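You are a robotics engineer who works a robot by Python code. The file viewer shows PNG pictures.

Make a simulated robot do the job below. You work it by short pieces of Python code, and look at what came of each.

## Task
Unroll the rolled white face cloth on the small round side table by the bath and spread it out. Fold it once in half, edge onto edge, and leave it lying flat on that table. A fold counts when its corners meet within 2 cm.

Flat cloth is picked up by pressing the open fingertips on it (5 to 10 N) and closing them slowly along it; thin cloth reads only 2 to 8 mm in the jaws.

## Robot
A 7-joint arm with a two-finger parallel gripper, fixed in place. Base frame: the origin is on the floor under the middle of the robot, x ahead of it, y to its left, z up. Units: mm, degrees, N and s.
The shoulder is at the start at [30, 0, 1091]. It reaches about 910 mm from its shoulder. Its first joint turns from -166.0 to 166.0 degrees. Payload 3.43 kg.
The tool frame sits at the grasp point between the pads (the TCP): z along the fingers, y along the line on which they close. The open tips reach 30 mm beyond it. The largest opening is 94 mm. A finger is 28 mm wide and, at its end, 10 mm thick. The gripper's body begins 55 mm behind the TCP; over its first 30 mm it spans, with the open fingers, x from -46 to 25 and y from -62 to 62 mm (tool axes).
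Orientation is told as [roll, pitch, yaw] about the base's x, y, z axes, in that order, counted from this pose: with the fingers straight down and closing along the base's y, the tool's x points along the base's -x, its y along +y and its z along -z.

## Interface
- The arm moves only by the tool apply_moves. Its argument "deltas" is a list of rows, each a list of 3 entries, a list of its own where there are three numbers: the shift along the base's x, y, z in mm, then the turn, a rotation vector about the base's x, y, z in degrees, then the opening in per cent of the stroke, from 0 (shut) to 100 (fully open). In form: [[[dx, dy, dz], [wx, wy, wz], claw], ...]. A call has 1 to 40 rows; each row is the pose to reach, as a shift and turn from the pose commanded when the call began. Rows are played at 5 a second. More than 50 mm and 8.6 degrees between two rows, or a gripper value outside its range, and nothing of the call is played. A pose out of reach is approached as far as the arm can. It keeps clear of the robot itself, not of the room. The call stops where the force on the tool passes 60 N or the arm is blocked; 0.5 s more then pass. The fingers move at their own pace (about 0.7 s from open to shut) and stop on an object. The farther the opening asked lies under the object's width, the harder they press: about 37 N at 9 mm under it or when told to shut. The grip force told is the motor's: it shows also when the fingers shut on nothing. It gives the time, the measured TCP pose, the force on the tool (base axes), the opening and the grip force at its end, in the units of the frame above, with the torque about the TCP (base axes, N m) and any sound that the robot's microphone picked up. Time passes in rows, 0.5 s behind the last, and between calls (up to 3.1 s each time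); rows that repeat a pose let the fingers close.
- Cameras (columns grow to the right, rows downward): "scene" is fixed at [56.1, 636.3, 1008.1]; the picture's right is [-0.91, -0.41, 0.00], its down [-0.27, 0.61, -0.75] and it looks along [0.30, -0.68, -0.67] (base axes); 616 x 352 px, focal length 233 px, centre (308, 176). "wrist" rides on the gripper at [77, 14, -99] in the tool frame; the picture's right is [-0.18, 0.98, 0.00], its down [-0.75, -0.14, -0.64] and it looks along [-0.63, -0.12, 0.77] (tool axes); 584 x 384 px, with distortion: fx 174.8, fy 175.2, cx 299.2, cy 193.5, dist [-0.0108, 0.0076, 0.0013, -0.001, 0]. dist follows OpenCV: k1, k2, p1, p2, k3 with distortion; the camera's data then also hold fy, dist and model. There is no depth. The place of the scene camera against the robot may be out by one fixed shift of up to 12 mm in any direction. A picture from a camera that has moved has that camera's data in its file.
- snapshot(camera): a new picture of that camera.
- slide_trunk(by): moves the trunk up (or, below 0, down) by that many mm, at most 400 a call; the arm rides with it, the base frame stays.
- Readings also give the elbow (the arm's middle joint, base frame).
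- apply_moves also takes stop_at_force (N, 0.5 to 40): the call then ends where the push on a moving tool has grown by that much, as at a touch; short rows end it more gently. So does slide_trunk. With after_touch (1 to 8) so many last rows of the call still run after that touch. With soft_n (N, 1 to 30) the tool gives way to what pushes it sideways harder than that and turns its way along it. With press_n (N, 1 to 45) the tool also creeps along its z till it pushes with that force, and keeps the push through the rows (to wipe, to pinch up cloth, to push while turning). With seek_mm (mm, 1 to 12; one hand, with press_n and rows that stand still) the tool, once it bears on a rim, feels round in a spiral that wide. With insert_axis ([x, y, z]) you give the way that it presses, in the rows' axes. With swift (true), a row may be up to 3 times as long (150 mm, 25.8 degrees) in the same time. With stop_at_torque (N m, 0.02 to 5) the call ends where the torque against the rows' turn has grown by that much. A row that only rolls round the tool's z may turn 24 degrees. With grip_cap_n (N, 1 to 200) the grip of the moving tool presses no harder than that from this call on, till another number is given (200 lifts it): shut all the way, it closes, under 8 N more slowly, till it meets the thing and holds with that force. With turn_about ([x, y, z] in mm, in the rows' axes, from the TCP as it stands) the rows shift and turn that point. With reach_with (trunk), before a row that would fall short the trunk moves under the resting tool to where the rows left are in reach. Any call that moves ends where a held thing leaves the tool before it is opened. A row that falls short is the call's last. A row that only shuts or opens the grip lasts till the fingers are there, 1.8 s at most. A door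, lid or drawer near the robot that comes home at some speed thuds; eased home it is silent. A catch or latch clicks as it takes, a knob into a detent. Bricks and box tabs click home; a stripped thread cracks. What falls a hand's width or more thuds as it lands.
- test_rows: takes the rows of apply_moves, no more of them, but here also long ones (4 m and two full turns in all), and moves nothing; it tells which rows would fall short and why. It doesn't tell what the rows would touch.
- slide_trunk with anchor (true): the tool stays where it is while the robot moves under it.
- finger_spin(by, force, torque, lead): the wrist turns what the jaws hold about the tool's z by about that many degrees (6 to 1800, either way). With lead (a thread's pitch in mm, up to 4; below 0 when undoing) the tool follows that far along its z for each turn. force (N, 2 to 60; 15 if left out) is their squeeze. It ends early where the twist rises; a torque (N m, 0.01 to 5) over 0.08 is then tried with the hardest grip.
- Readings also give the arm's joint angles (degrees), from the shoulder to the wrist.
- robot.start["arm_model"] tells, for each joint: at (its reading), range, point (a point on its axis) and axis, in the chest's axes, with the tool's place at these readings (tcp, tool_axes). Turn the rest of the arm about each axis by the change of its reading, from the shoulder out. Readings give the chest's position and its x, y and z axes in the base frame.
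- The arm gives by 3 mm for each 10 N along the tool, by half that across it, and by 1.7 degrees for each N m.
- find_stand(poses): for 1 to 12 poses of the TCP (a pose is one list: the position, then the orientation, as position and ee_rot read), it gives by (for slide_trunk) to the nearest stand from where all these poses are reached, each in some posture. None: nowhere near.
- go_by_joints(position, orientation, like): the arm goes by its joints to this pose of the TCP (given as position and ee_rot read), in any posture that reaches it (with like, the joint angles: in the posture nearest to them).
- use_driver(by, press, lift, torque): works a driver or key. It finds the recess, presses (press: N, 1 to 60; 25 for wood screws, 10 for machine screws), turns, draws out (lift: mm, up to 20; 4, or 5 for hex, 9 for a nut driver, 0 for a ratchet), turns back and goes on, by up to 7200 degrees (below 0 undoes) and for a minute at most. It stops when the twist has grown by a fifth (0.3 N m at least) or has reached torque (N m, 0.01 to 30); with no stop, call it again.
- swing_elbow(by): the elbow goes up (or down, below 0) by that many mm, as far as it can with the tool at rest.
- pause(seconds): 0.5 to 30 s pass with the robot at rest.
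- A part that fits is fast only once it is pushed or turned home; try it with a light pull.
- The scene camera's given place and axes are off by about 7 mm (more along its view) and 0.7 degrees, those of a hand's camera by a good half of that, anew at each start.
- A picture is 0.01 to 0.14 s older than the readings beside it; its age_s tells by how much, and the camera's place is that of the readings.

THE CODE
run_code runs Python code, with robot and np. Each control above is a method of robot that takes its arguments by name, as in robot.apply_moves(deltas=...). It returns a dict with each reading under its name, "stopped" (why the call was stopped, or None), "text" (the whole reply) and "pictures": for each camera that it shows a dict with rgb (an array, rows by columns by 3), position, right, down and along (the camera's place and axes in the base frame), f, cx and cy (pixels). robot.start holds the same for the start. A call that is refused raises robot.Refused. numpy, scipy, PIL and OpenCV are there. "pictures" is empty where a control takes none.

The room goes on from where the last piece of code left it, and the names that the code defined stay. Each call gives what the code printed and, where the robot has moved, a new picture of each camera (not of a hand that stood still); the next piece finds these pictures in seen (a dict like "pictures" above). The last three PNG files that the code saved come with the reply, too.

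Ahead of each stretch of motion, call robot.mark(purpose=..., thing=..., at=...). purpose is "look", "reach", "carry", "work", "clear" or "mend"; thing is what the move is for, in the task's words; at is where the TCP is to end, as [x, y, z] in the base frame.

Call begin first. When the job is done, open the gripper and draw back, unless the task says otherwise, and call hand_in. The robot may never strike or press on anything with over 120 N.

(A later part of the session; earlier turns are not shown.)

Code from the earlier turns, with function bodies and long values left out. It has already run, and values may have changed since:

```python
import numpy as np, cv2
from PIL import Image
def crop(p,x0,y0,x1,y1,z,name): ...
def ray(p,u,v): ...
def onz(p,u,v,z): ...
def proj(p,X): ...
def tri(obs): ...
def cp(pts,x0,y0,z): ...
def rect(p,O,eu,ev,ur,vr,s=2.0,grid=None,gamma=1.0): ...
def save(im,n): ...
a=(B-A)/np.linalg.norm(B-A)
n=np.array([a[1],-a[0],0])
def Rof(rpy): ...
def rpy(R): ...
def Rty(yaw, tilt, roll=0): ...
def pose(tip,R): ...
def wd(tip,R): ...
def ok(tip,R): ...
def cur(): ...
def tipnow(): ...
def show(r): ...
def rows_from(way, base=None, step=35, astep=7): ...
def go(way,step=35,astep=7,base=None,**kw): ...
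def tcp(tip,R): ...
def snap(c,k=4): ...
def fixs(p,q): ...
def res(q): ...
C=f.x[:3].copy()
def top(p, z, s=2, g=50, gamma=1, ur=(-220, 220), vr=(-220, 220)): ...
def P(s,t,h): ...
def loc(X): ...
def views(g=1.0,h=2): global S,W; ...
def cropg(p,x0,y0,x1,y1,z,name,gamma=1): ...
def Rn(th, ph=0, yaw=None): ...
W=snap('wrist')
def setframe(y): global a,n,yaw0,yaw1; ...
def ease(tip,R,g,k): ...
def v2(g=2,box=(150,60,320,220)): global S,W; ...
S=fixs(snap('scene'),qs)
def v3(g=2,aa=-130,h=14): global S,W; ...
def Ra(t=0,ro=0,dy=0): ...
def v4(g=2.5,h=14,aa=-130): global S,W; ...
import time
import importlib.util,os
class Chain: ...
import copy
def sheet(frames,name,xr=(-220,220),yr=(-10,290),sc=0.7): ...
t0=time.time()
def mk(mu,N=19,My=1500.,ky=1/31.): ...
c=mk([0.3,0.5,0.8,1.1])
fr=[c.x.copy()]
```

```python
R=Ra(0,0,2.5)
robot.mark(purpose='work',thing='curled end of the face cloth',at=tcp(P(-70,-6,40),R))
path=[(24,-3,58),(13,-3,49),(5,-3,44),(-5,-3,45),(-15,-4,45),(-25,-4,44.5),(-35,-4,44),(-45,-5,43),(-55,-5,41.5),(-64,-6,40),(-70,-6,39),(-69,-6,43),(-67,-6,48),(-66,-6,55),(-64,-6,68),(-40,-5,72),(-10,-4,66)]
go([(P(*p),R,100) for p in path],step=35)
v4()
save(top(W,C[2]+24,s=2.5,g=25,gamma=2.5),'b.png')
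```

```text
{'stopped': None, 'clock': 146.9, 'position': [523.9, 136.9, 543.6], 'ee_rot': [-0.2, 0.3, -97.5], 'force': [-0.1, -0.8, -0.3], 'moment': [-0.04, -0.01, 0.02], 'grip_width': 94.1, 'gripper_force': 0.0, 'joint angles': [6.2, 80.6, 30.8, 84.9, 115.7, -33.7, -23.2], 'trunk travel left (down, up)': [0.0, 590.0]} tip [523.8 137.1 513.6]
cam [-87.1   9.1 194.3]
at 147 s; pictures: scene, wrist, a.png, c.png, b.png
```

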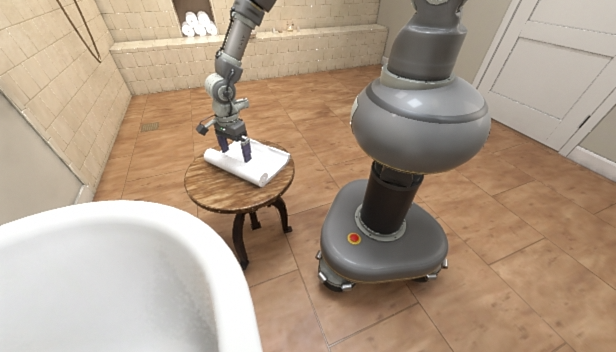

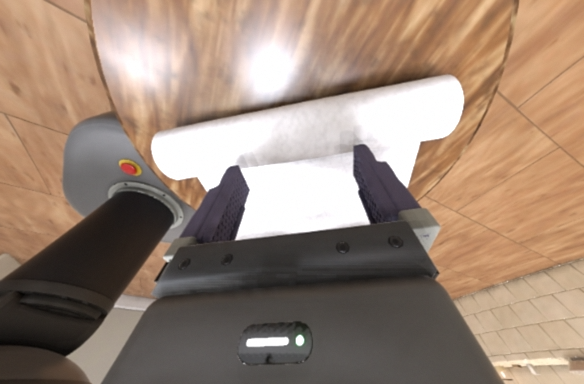

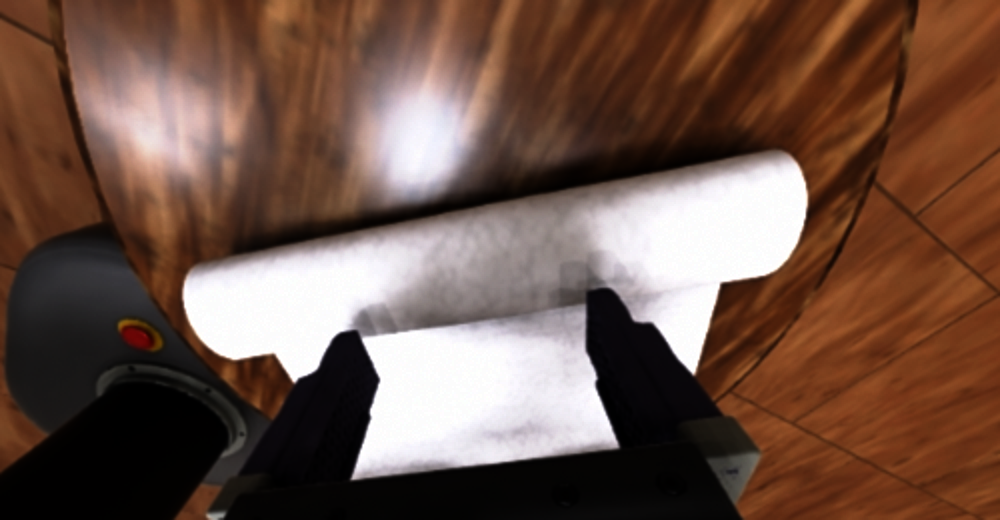

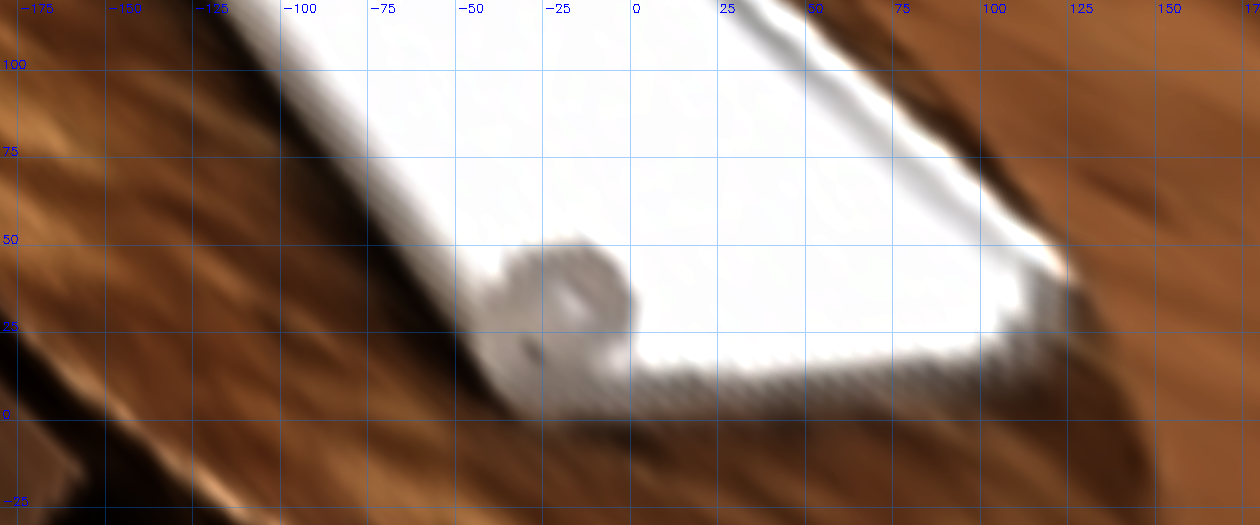

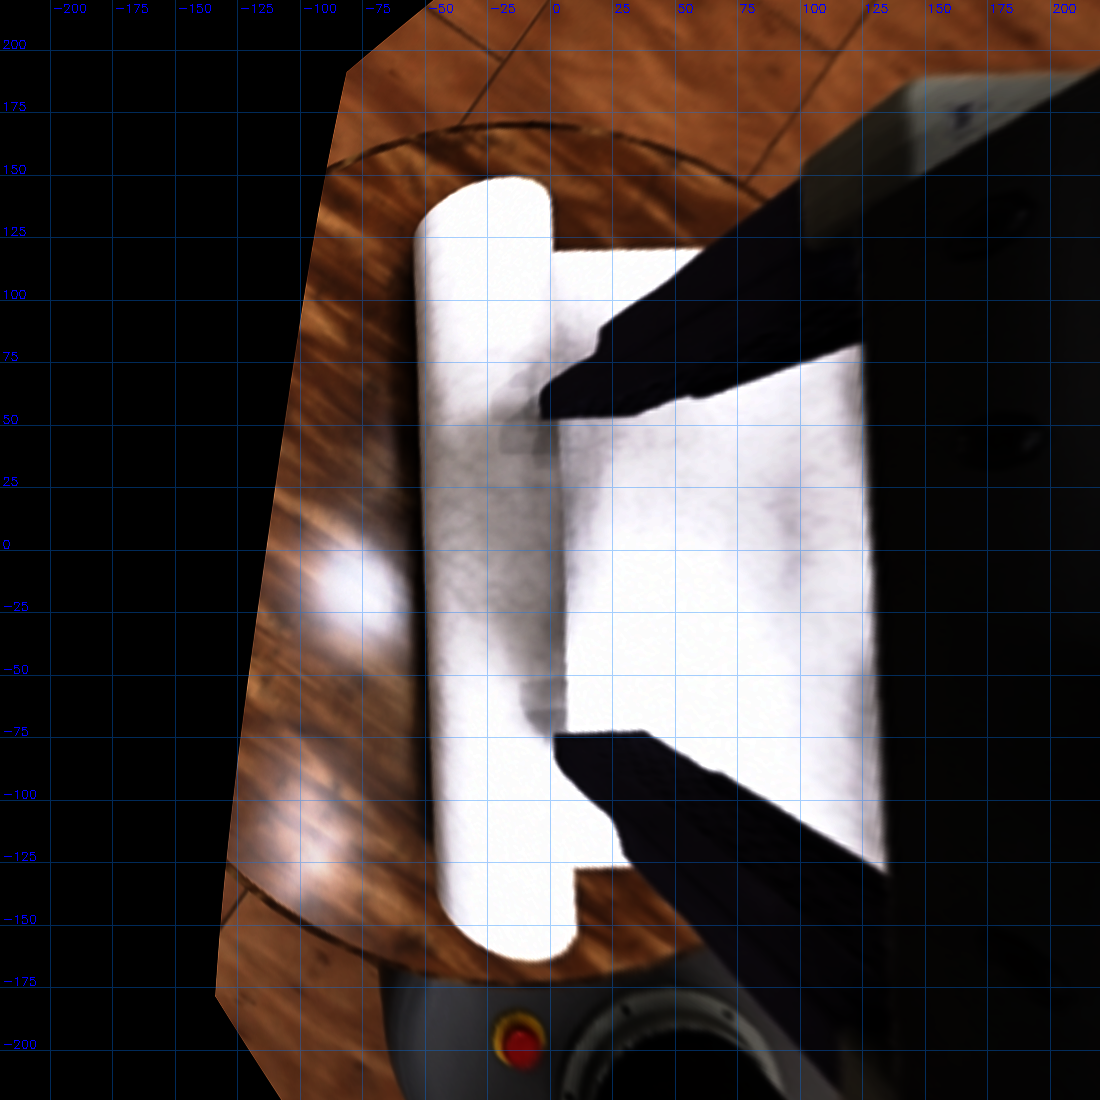

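```python
class CF(Chain):
    fin=None
    def step(s,dt,pin=None):
        if s.fin is not None:
            # finger: box 28 wide, bottom centre s.fin (B,2); contact on nodes and two points in each segment
            x=s.x;U=np.array([0,1/3,2/3]);e=np.concatenate([x[:,1:]-x[:,:-1],np.zeros((s.B,1,2))],1)
            p=x[:,:,None]+U[None,None,:,None]*e[:,:,None]-s.fin[:,None,None]
            q=np.stack([np.clip(p[...,0],-12,12),np.maximum(p[...,1],2)],-1);dd=p-q;dn=np.sqrt((dd*dd).sum(-1))+1e-9
            fn=s.kf*np.maximum(0,9-dn);fn[:,-1,1:]=0;nr=dd/dn[...,None];tg=np.stack([-nr[...,1],nr[...,0]],-1)
            if s.pp is None: s.pp=p.copy();s.ft=np.zeros_like(fn)
            lim=s.muf[:,None,None]*fn;s.ft=np.clip(s.ft-s.kf*((p-s.pp)*tg).sum(-1),-lim,lim);s.pp=p.copy()
            f=fn[...,None]*nr+s.ft[...,None]*tg
            F=(f*(1-U)[None,None,:,None]).sum(2);F[:,1:]+=(f*U[None,None,:,None]).sum(2)[:,:-1]
            s.v+=dt*F*9810/np.maximum(s.w,.7)[:,None]
        Chain.step(s,dt,pin)
    def fmove(s,xy,T,dt=5e-4):
        f0=s.fin.copy();f1=np.array(xy,float)+s.off;K=int(T/dt)
        for k in range(1,K+1): s.fin=f0+(f1-f0)*k/K;s.step(dt)
def mk2(mu,N=19,My=1700.,ky=1/31.):
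    c=CF(mu,N=N,L=280.,My=My,ky=ky);l=c.l;sv=np.arange(1,N-1)*l
    r=np.interp(sv,[0,100,180,225,280],[30,27,20,13,10]);c.tr[:]=l/r
    c.tr[:,sv<235]=np.minimum(c.tr[:,sv<235],c.ty)
    th=np.where(sv>165,l/np.interp(sv,[165,230,280],[21,17,10]),0);ang=np.concatenate([[0],np.cumsum(th)])
    x=np.concatenate([[[0,0]],np.cumsum(l*np.stack([np.cos(ang),np.sin(ang)],1),0)])+[-146,7]
    c.x[:]=x;c.anch=c.x[...,0].copy();c.rest(0.8);return c
c0=mk2([0.5,0.5,0.8,0.5,0.5,0.8]);print(c0.x[0].round())
def trial(path,muf=(0.8,1.5,1.0,1.0,1.0,1.0),off=None,every=1):
    c=copy.deepcopy(c0);c.muf=np.array(muf);c.kf=2.;c.pp=None
    c.off=np.array([[0,0],[0,0],[0,0],[3,0],[-3,2],[0,-3]],float) if off is None else off
    c.fin=np.array(path[0],float)+c.off;fr=[];fs=[]
    for i,p in enumerate(path[1:]):
        c.fmove(p,0.25)
        if i%every==0 or i==len(path)-2: fr.append(c.x.copy());fs.append(c.fin.copy())
    c.fin=None;c.rest(0.8);fr.append(c.x.copy());fs.append(None)
    xr=(-40,190);yr=(-5,75);sc=0.9;sheet(fr,'a.png',xr,yr,sc)
    im=np.array(Image.open('a.png'));w=int((xr[1]-xr[0])*sc);h=int((yr[1]-yr[0])*sc)
    for i,F in enumerate(fs):
        if F is None: continue
        for b in range(c.B): cv2.rectangle(im,(int((F[b,0]-14-xr[0])*sc)+w*b,h*i+2),(int((F[b,0]+14-xr[0])*sc)+w*b,int((yr[1]-F[b,1])*sc)+h*i),(60,0,120),1)
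    save(im,'a.png');return c
X=c0.x[0];sel=X[10:];cx=(sel[sel[:,1]>12][:,0].max()+sel[sel[:,1]>12][:,0].min())/2;print(cx,sel[:,1].max())
dx=cx-24
path=[(-20,17),(-11,17),(-2,25),(10,33),(26,38),(44,39),(62,38),(80,36),(98,34),(114,30),(128,23),(138,16),(140,13)]
c=trial([(x+dx,y) for x,y in path])
```

```text
[[-134.   33.]
 [-127.   19.]
 [-114.   10.]
 [ -99.    7.]
 [ -84.    7.]
 [ -68.    7.]
 [ -53.    7.]
 [ -37.    7.]
 [ -22.    7.]
 [  -6.    7.]
 [  10.    7.]
 [  25.    7.]
 [  38.   15.]
 [  41.   30.]
 [  30.   41.]
 [  15.   42.]
 [   1.   34.]
 [   4.   19.]
 [  20.   20.]]
21.07673718421765 41.850909604256366
at 147 s; pictures: a.png
```

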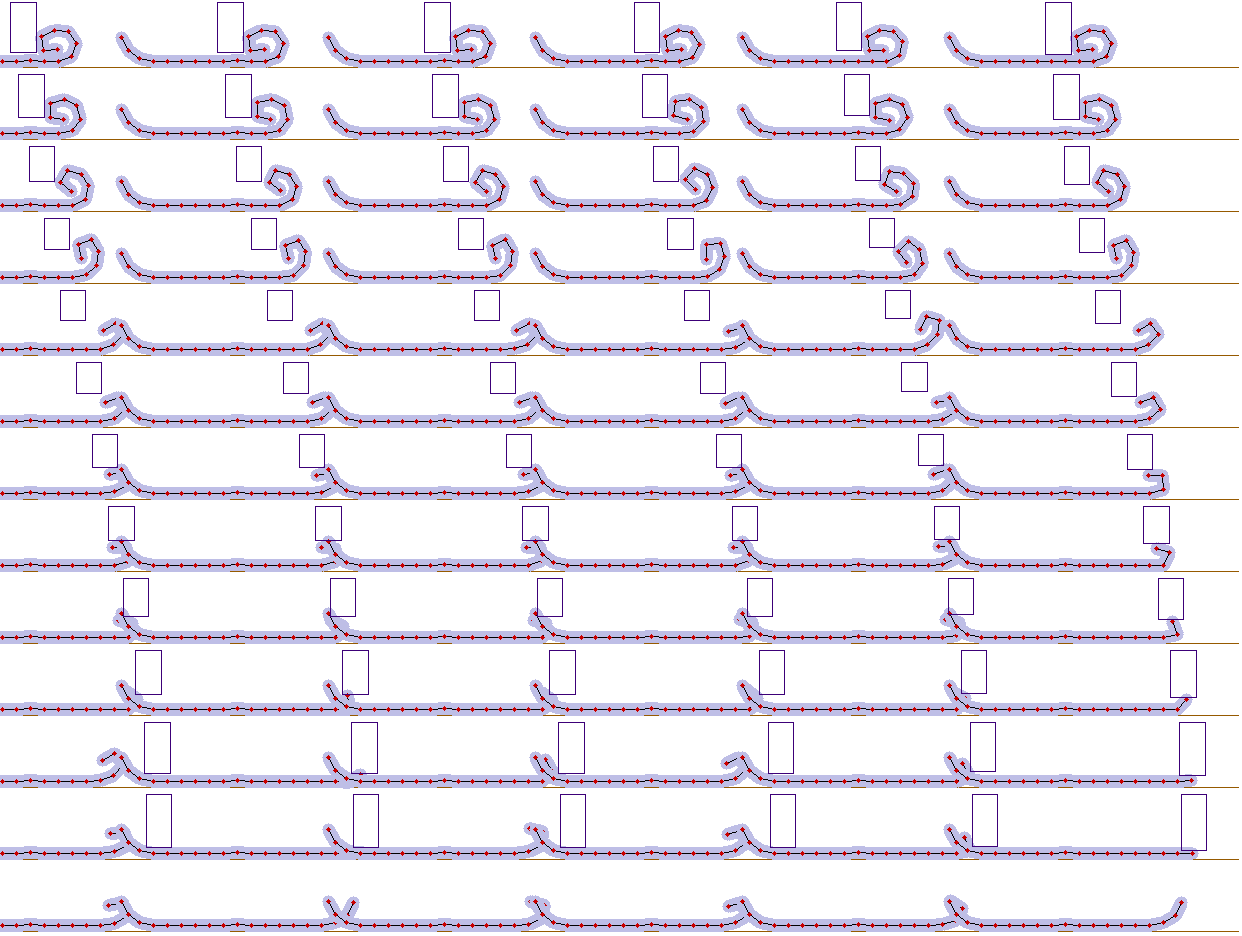

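```python
def batch(paths,mufs,mus,draw=None):
    combos=[(i,mf,m) for i in range(len(paths)) for mf in mufs for m in mus];B=len(combos)
    c=copy.deepcopy(c0);c.B=B;c.mu=np.array([[m] for _,_,m in combos])
    for k in('x','v','tr','anch'): setattr(c,k,np.repeat(getattr(c0,k)[:1],B,0).copy())
    c.muf=np.array([mf for _,mf,_ in combos]);c.kf=1.;c.pp=None;c.off=0
    Pp=np.array([paths[i] for i,_,_ in combos],float);Pp[...,0]+=dx;c.fin=Pp[:,0].copy();tips=[]
    for j in range(1,Pp.shape[1]): c.fmove(Pp[:,j],0.22);tips.append(c.x[:,-1].copy())
    x1=c.x.copy();c.fin=None;c.rest(0.7)
    for b,(i,mf,m) in enumerate(combos): print(i,mf,m,'slide',round(x1[b,4,0]-c0.x[0,4,0]),'tip',x1[b,-1].round(),'after',c.x[b,-1].round(),np.degrees(c.tr[b,-5:]).round())
    return c,np.array(tips)
xs=[-20,-11,-2,10,24,38,52,66,80,94,106,116,124,127]
hs=[[17]*13+[13],[17,17,22,25,25,25,25,25,25,24,21,18,16,13],[17,17,24,30,32,32,32,31,29,26,22,18,16,13],[17,17,25,33,37,36,34,31,28,24,21,18,16,13],[17,17,25,33,37,30,22,18,17,17,17,17,16,13]]
c,tips=batch([list(zip(xs,h)) for h in hs],(0.8,1.3,2.0),(0.4,0.8))
```

```text
0 0.8 0.4 slide 23 tip [144.  26.] after [120.  35.] [28. 28. 28. 42. 82.]
0 0.8 0.8 slide 19 tip [143.  24.] after [120.  35.] [28. 28. 28. 37. 82.]
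0 1.3 0.4 slide 23 tip [144.  26.] after [121.  35.] [28. 28. 28. 42. 82.]
0 1.3 0.8 slide 19 tip [144.  24.] after [120.  35.] [28. 28. 28. 37. 82.]
0 2.0 0.4 slide 25 tip [144.  26.] after [120.  36.] [28. 28. 28. 44. 82.]
0 2.0 0.8 slide 20 tip [144.  25.] after [119.  35.] [28. 28. 28. 39. 82.]
1 0.8 0.4 slide 15 tip [143.  19.] after [121.  34.] [28. 28. 28. 28. 82.]
1 0.8 0.8 slide 0 tip [135.  10.] after [120.  34.] [28. 28. 28. 27. 41.]
1 1.3 0.4 slide 15 tip [143.  19.] after [121.  34.] [28. 28. 28. 28. 82.]
1 1.3 0.8 slide 0 tip [135.   9.] after [120.  34.] [28. 28. 28. 28. 40.]
1 2.0 0.4 slide 14 tip [143.  18.] after [122.  34.] [28. 28. 28. 28. 78.]
1 2.0 0.8 slide 0 tip [135.   9.] after [121.  34.] [28. 28. 28. 28. 39.]
2 0.8 0.4 slide 9 tip [141.  15.] after [121.  35.] [28. 28. 28. 28. 63.]
2 0.8 0.8 slide 0 tip [134.  10.] after [120.  34.] [28. 28. 28. 27. 41.]
2 1.3 0.4 slide 10 tip [142.  15.] after [122.  35.] [28. 28. 28. 28. 63.]
2 1.3 0.8 slide 0 tip [134.   9.] after [120.  34.] [28. 28. 28. 28. 40.]
2 2.0 0.4 slide 10 tip [143.  15.] after [123.  35.] [28. 28. 28. 28. 63.]
2 2.0 0.8 slide 0 tip [135.   9.] after [120.  34.] [28. 28. 28. 28. 39.]
3 0.8 0.4 slide 16 tip [144.  20.] after [122.  34.] [28. 28. 28. 29. 82.]
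3 0.8 0.8 slide 0 tip [135.  10.] after [120.  34.] [28. 28. 28. 27. 41.]
3 1.3 0.4 slide 14 tip [143.  19.] after [121.  34.] [28. 28. 28. 28. 81.]
3 1.3 0.8 slide 0 tip [135.   9.] after [120.  34.] [28. 28. 28. 28. 40.]
3 2.0 0.4 slide 13 tip [143.  18.] after [122.  34.] [28. 28. 27. 28. 74.]
3 2.0 0.8 slide 0 tip [135.   9.] after [121.  33.] [28. 28. 27. 28. 39.]
4 0.8 0.4 slide 23 tip [144.  26.] after [121.  35.] [28. 28. 28. 42. 82.]
4 0.8 0.8 slide 18 tip [143.  24.] after [120.  35.] [28. 28. 28. 37. 82.]
4 1.3 0.4 slide 23 tip [144.  25.] after [122.  35.] [28. 28. 28. 40. 82.]
4 1.3 0.8 slide 18 tip [144.  23.] after [121.  34.] [28. 28. 28. 35. 82.]
4 2.0 0.4 slide 22 tip [144.  24.] after [123.  35.] [28. 28. 28. 37. 82.]
4 2.0 0.8 slide 17 tip [144.  22.] after [122.  34.] [28. 28. 28. 33. 82.]
at 147 s; pictures: none, as the robot has not moved
```

```python
R=Ra(0,0,2.2)
robot.mark(purpose='work',thing='curled end of the face cloth',at=tcp(P(-94,-7,26),R))
path=[(14,-3,64),(25,-3,48),(25,-3,30),(22,-3,19),(17,-3,18),(11,-3,18.5),(2,-3,24),(-10,-4,30),(-24,-4,32),(-38,-5,32),(-52,-5,32),(-66,-6,31),(-80,-6,29),(-94,-7,26)]
go([(P(*p),R,100,1 if i<4 else 2) for i,p in enumerate(path)],step=35)
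v4()
```

```text
{'stopped': None, 'clock': 152.2, 'position': [532.9, 220.6, 505.2], 'ee_rot': [-0.1, -0.2, -98.0], 'force': [0.0, -0.3, 0.3], 'moment': [-0.04, 0.0, 0.0], 'grip_width': 94.0, 'gripper_force': 0.1, 'joint angles': [-3.5, 90.0, 34.2, 69.8, 116.9, -39.3, -21.7], 'trunk travel left (down, up)': [0.0, 590.0]} tip [532.8 220.5 475.2]
cam [-173.8    2.6  154.6]
at 152 s; pictures: scene, wrist, a.png, b.png, c.png
```

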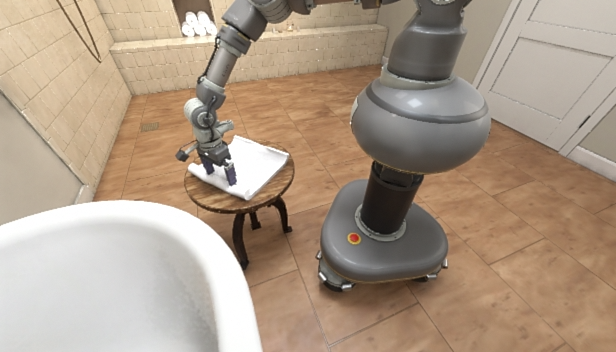

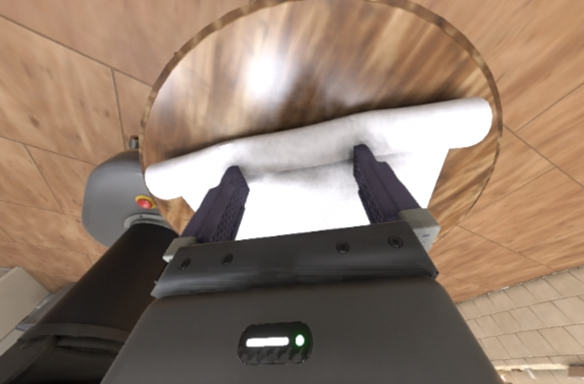

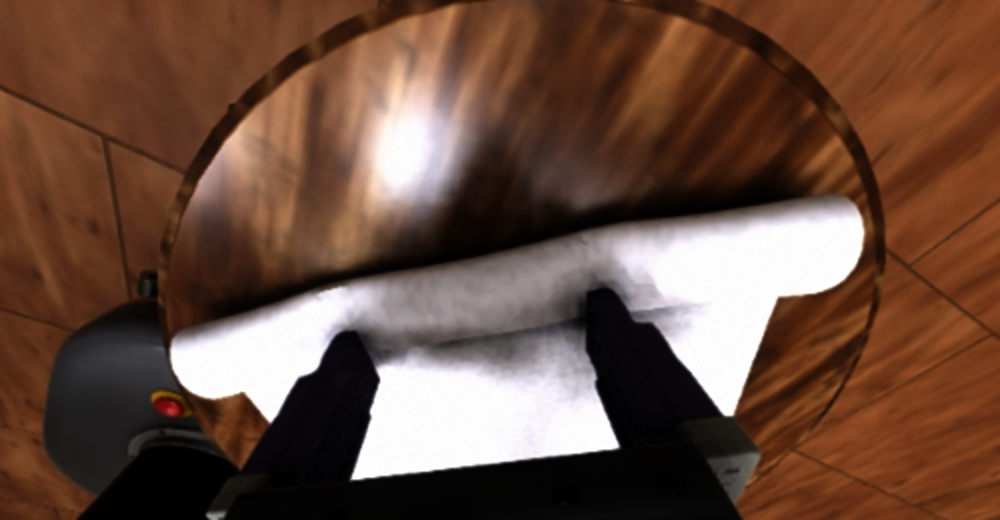

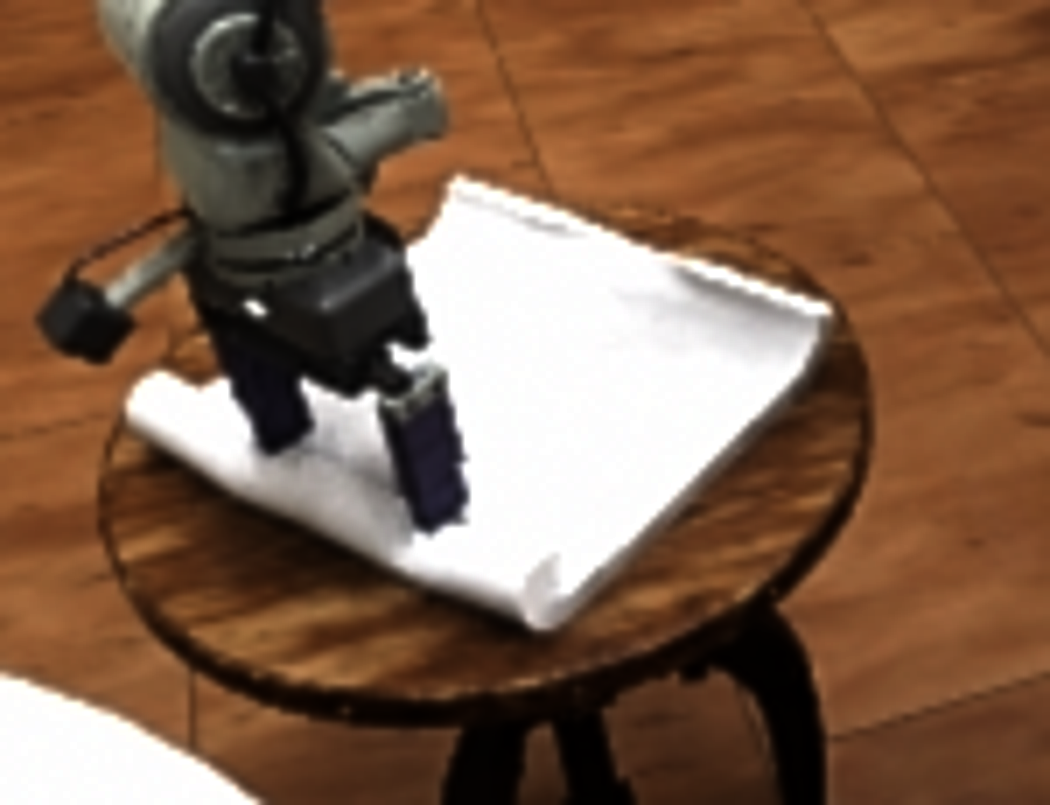

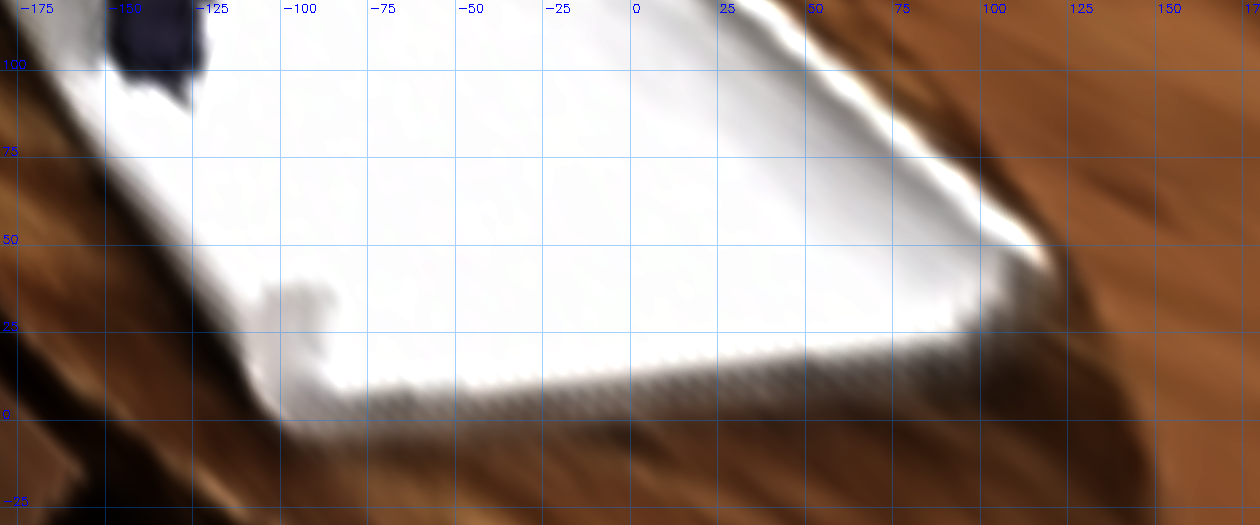

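```python
save(rect(W,P(0,0,25),n,a,(-190,-40),(-170,160),4,10,4),'a.png')
cropg(S,225,175,260,205,24,'b.png',3)
```

```text
at 152 s; pictures: a.png, b.png
```

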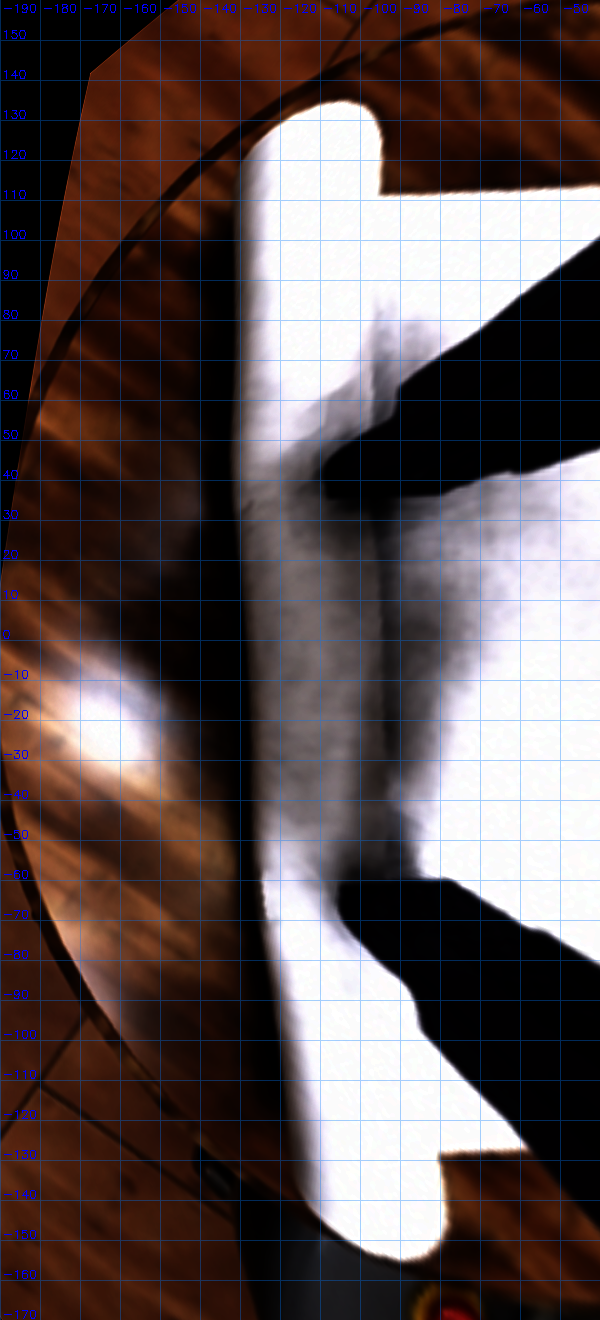

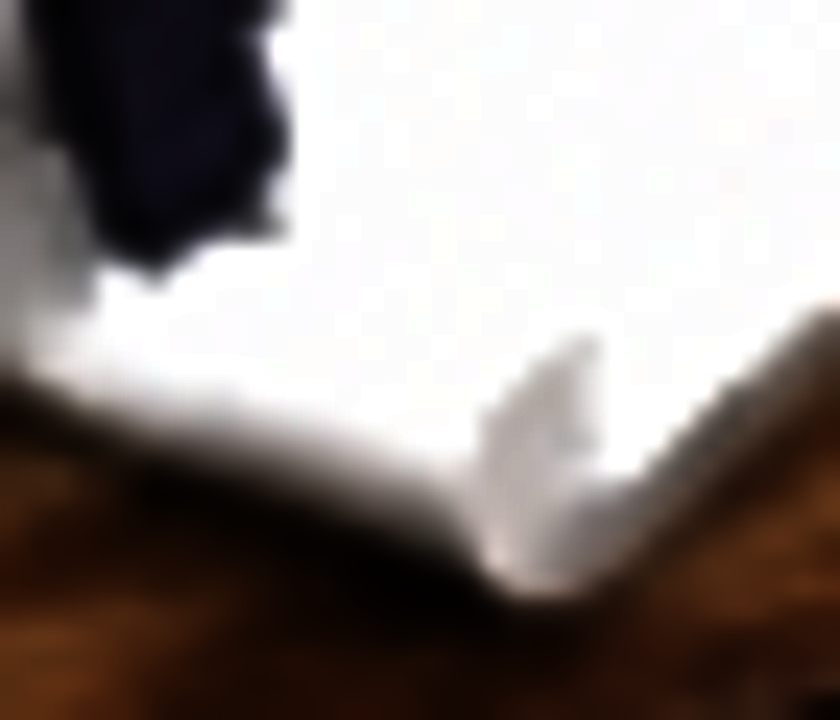

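```python
robot.mark(purpose='work',thing='curled end of the face cloth',at=tcp(P(-128,-8,26),R))
path=[(-100,-7,28.5),(-108,-7,30.5),(-118,-8,30),(-128,-8,26)]
go([(P(*p),R,100,2) for p in path],step=35)
v4()
save(rect(W,P(0,0,20),n,a,(-200,-50),(-170,160),3,10,4),'b.png')
```

```text
{'stopped': None, 'clock': 154.2, 'position': [537.8, 256.7, 503.4], 'ee_rot': [0.2, -0.1, -97.6], 'force': [0.6, -0.1, 0.5], 'moment': [-0.02, 0.01, 0.0], 'grip_width': 94.1, 'gripper_force': 0.0, 'joint angles': [-7.2, 92.1, 36.1, 64.2, 118.0, -41.9, -22.6], 'trunk travel left (down, up)': [0.0, 590.0]} tip [537.9 256.6 473.4]
cam [-207.1    0.6  154.7]
at 154 s; pictures: scene, wrist, a.png, c.png, b.png
```

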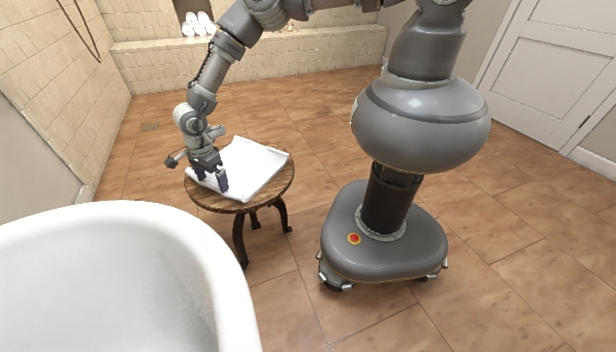

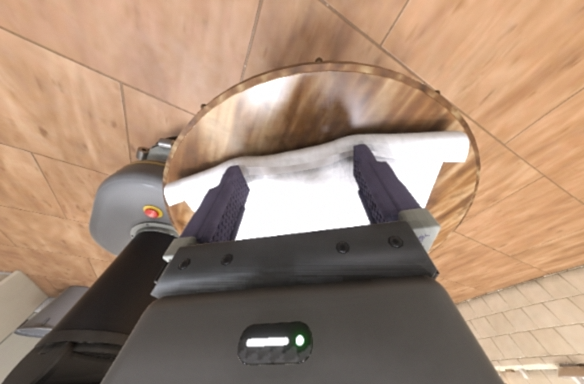

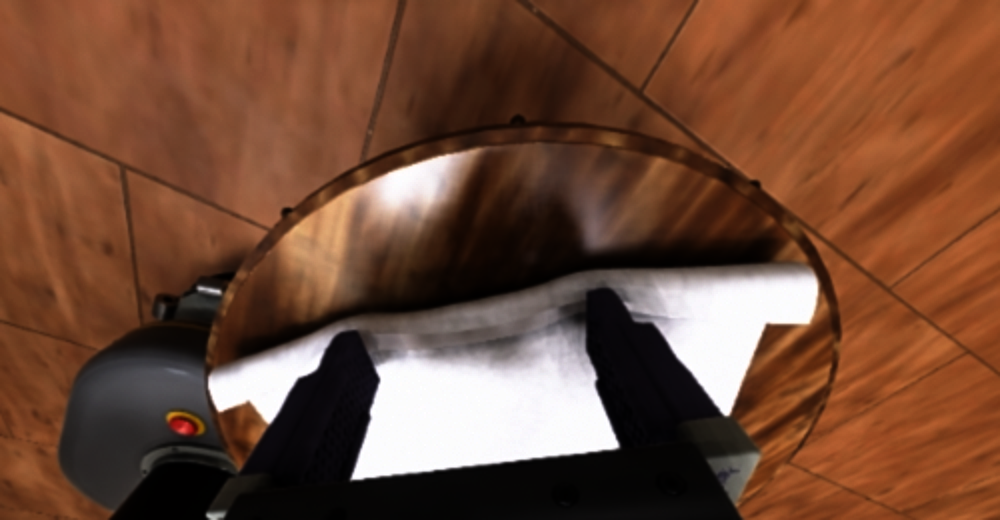

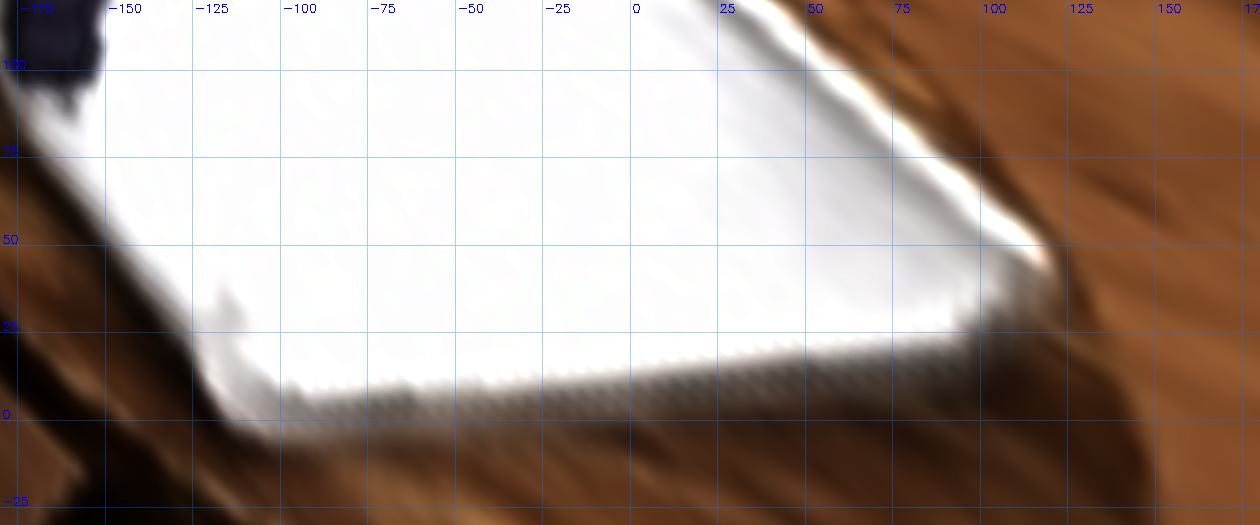

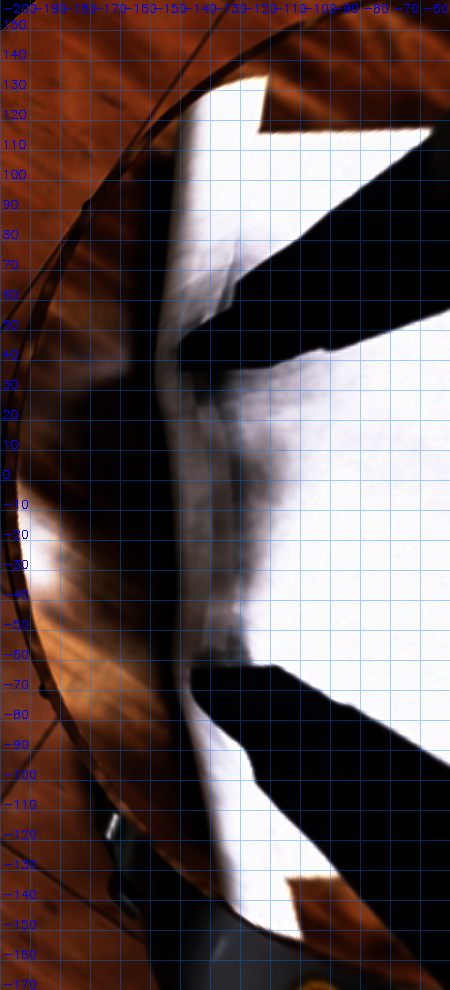

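```python
robot.mark(purpose='work',thing='curled end of the face cloth',at=tcp(P(-144,-9,12),R))
path=[(-136,-8,24.5),(-142,-9,20),(-144,-9,15),(-144,-9,11.5)]
go([(P(*p),R,100,2) for p in path],step=35)
v4()
save(rect(W,P(0,0,14),n,a,(-200,-50),(-170,160),3,10,4),'b.png')
```

```text
{'stopped': None, 'clock': 156.0, 'position': [540.9, 270.7, 492.4], 'ee_rot': [0.1, 0.5, -97.8], 'force': [0.0, 0.1, 5.5], 'moment': [0.0, 0.08, 0.04], 'grip_width': 94.1, 'gripper_force': 0.0, 'joint angles': [-9.0, 95.3, 37.5, 58.7, 118.8, -43.3, -24.3], 'trunk travel left (down, up)': [0.0, 590.0]} tip [541.  271.  462.4]
cam [-221.8    2.5  144.5]
at 156 s; pictures: scene, wrist, a.png, c.png, b.png
```

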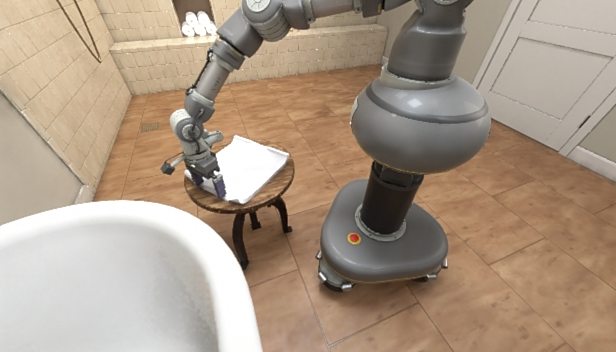

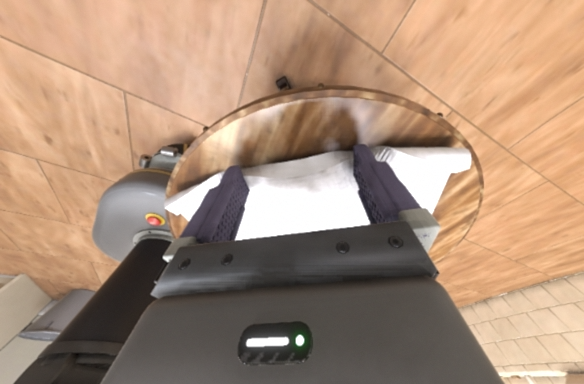

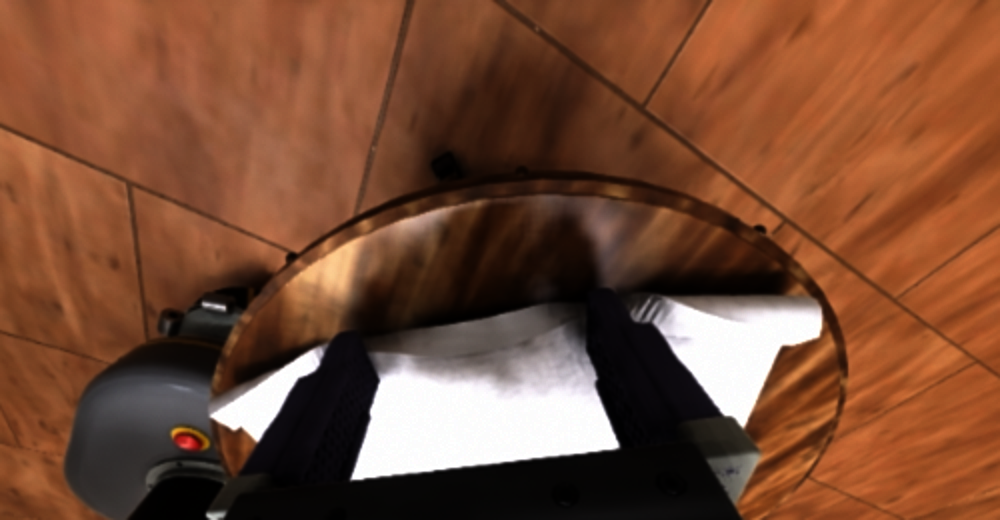

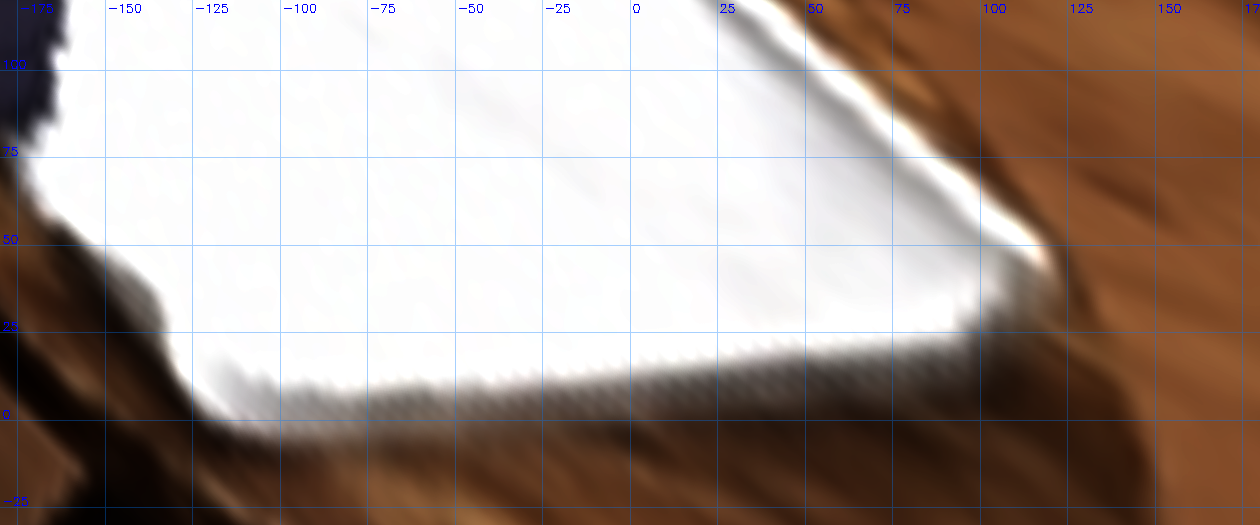

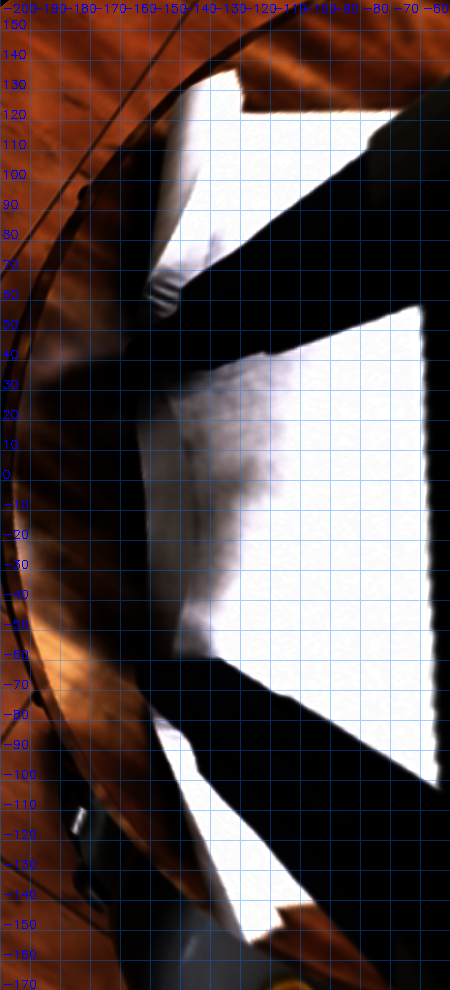

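```python
robot.mark(purpose='clear',thing='white face cloth',at=tcp(P(-100,-8,68),R))
path=[(-144,-9,17),(-143,-9,24),(-141,-9,32),(-140,-9,42),(-138,-9,56),(-122,-9,66),(-100,-8,68)]
go([(P(*p),R,100) for p in path],step=35)
v4()
save(rect(W,P(0,0,30),n,a,(-200,-20),(-170,160),3,10,4),'b.png')
```

```text
{'stopped': None, 'clock': 157.9, 'position': [532.8, 226.9, 547.5], 'ee_rot': [0.0, -0.4, -97.8], 'force': [-0.2, 0.0, -1.2], 'moment': [-0.02, 0.0, -0.02], 'grip_width': 94.1, 'gripper_force': 0.0, 'joint angles': [-3.2, 84.2, 34.6, 74.9, 118.6, -40.3, -20.6], 'trunk travel left (down, up)': [0.0, 590.0]} tip [532.8 226.7 517.5]
cam [-179.6    1.9  195.6]
at 160 s; pictures: scene, wrist, a.png, c.png, b.png
```

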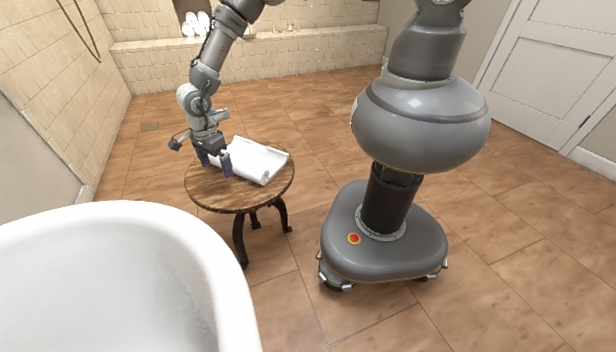

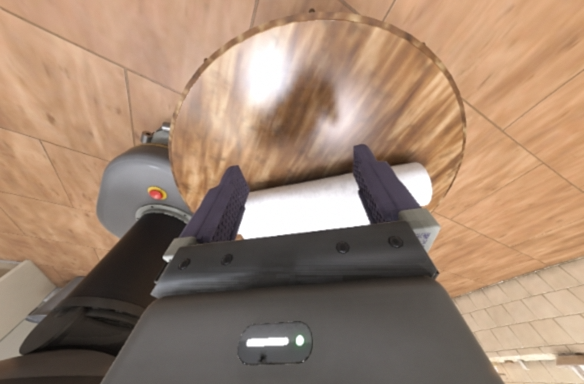

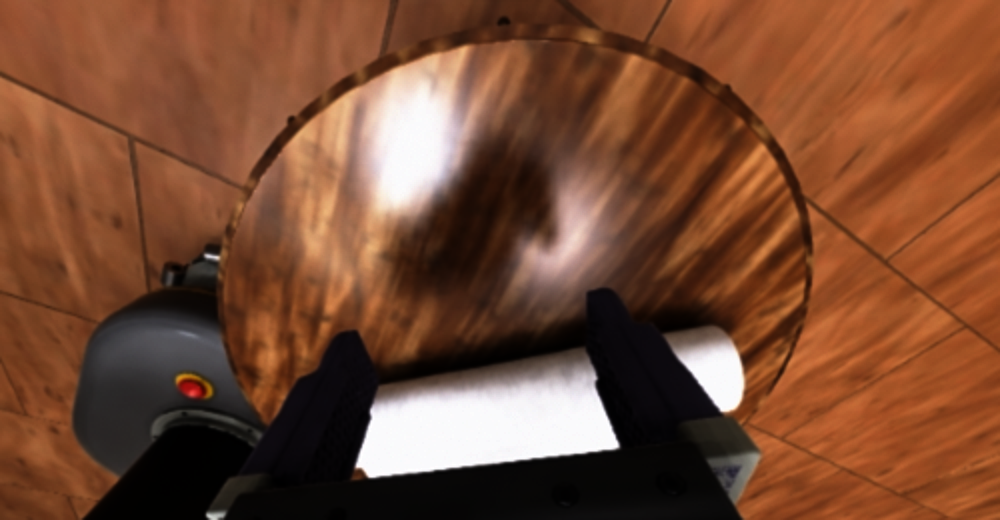

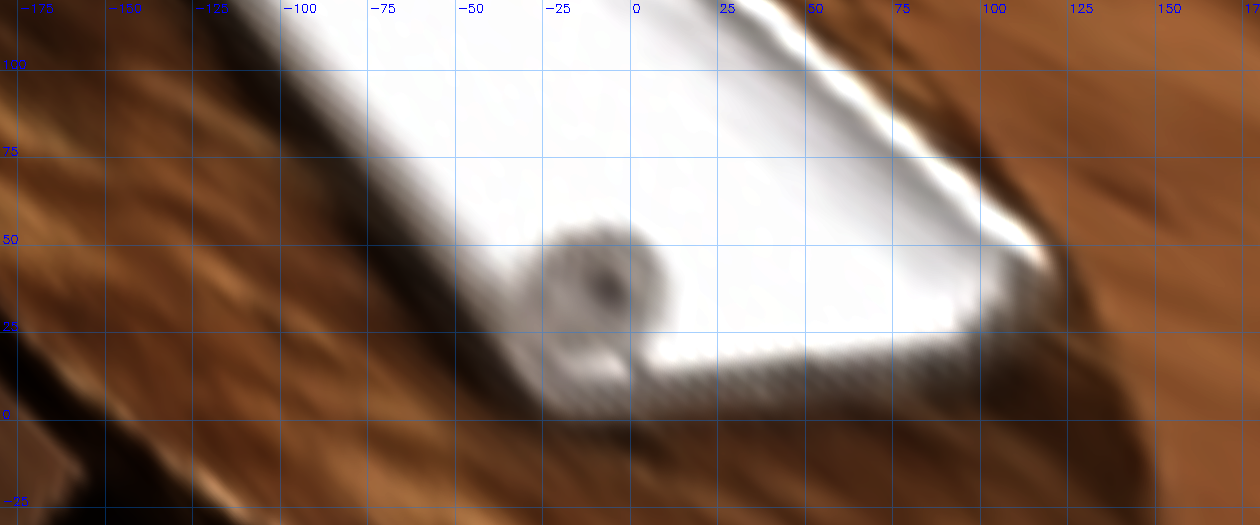

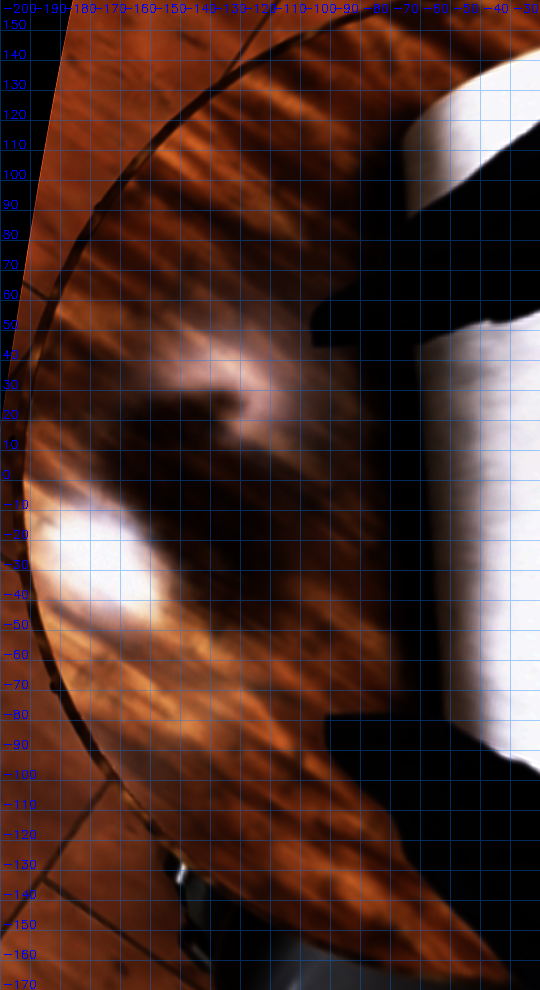

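```python
cropg(S,235,155,290,195,18,'b.png',3)
tests=[(28,28,28),(28,28,60),(28,28,99),(28,45,70),(28,45,99),(35,55,99),(45,65,99),(62,76,99)]
B=len(tests);c=CF([0.6]*B,N=19,L=280.,My=1700.);c.tr[:]=c.ty
for b,t in enumerate(tests): c.tr[b,-3:]=np.radians(t)
th=np.zeros((B,17));th[:,-3:]=np.maximum(0,c.tr[:,-3:]-c.ty)
ang=np.concatenate([np.zeros((B,1)),np.cumsum(th,1)],1)
c.x=np.concatenate([np.zeros((B,1,2)),np.cumsum(c.l*np.stack([np.cos(ang),np.sin(ang)],-1),1)],1)+[-146,7];c.anch=c.x[...,0].copy()
c.rest(2.5)
for b,t in enumerate(tests): print(t,'tip',c.x[b,-1].round(),'xmax',c.x[b,:,0].max().round())
```

```text
(28, 28, 28) tip [123.  33.] xmax 123.0
(28, 28, 60) tip [113.  36.] xmax 115.0
(28, 28, 99) tip [102.  31.] xmax 114.0
(28, 45, 70) tip [101.  37.] xmax 111.0
(28, 45, 99) tip [94. 31.] xmax 109.0
(35, 55, 99) tip [88. 30.] xmax 104.0
(45, 65, 99) tip [78. 26.] xmax 97.0
(62, 76, 99) tip [71. 20.] xmax 90.0
at 160 s; pictures: b.png
```

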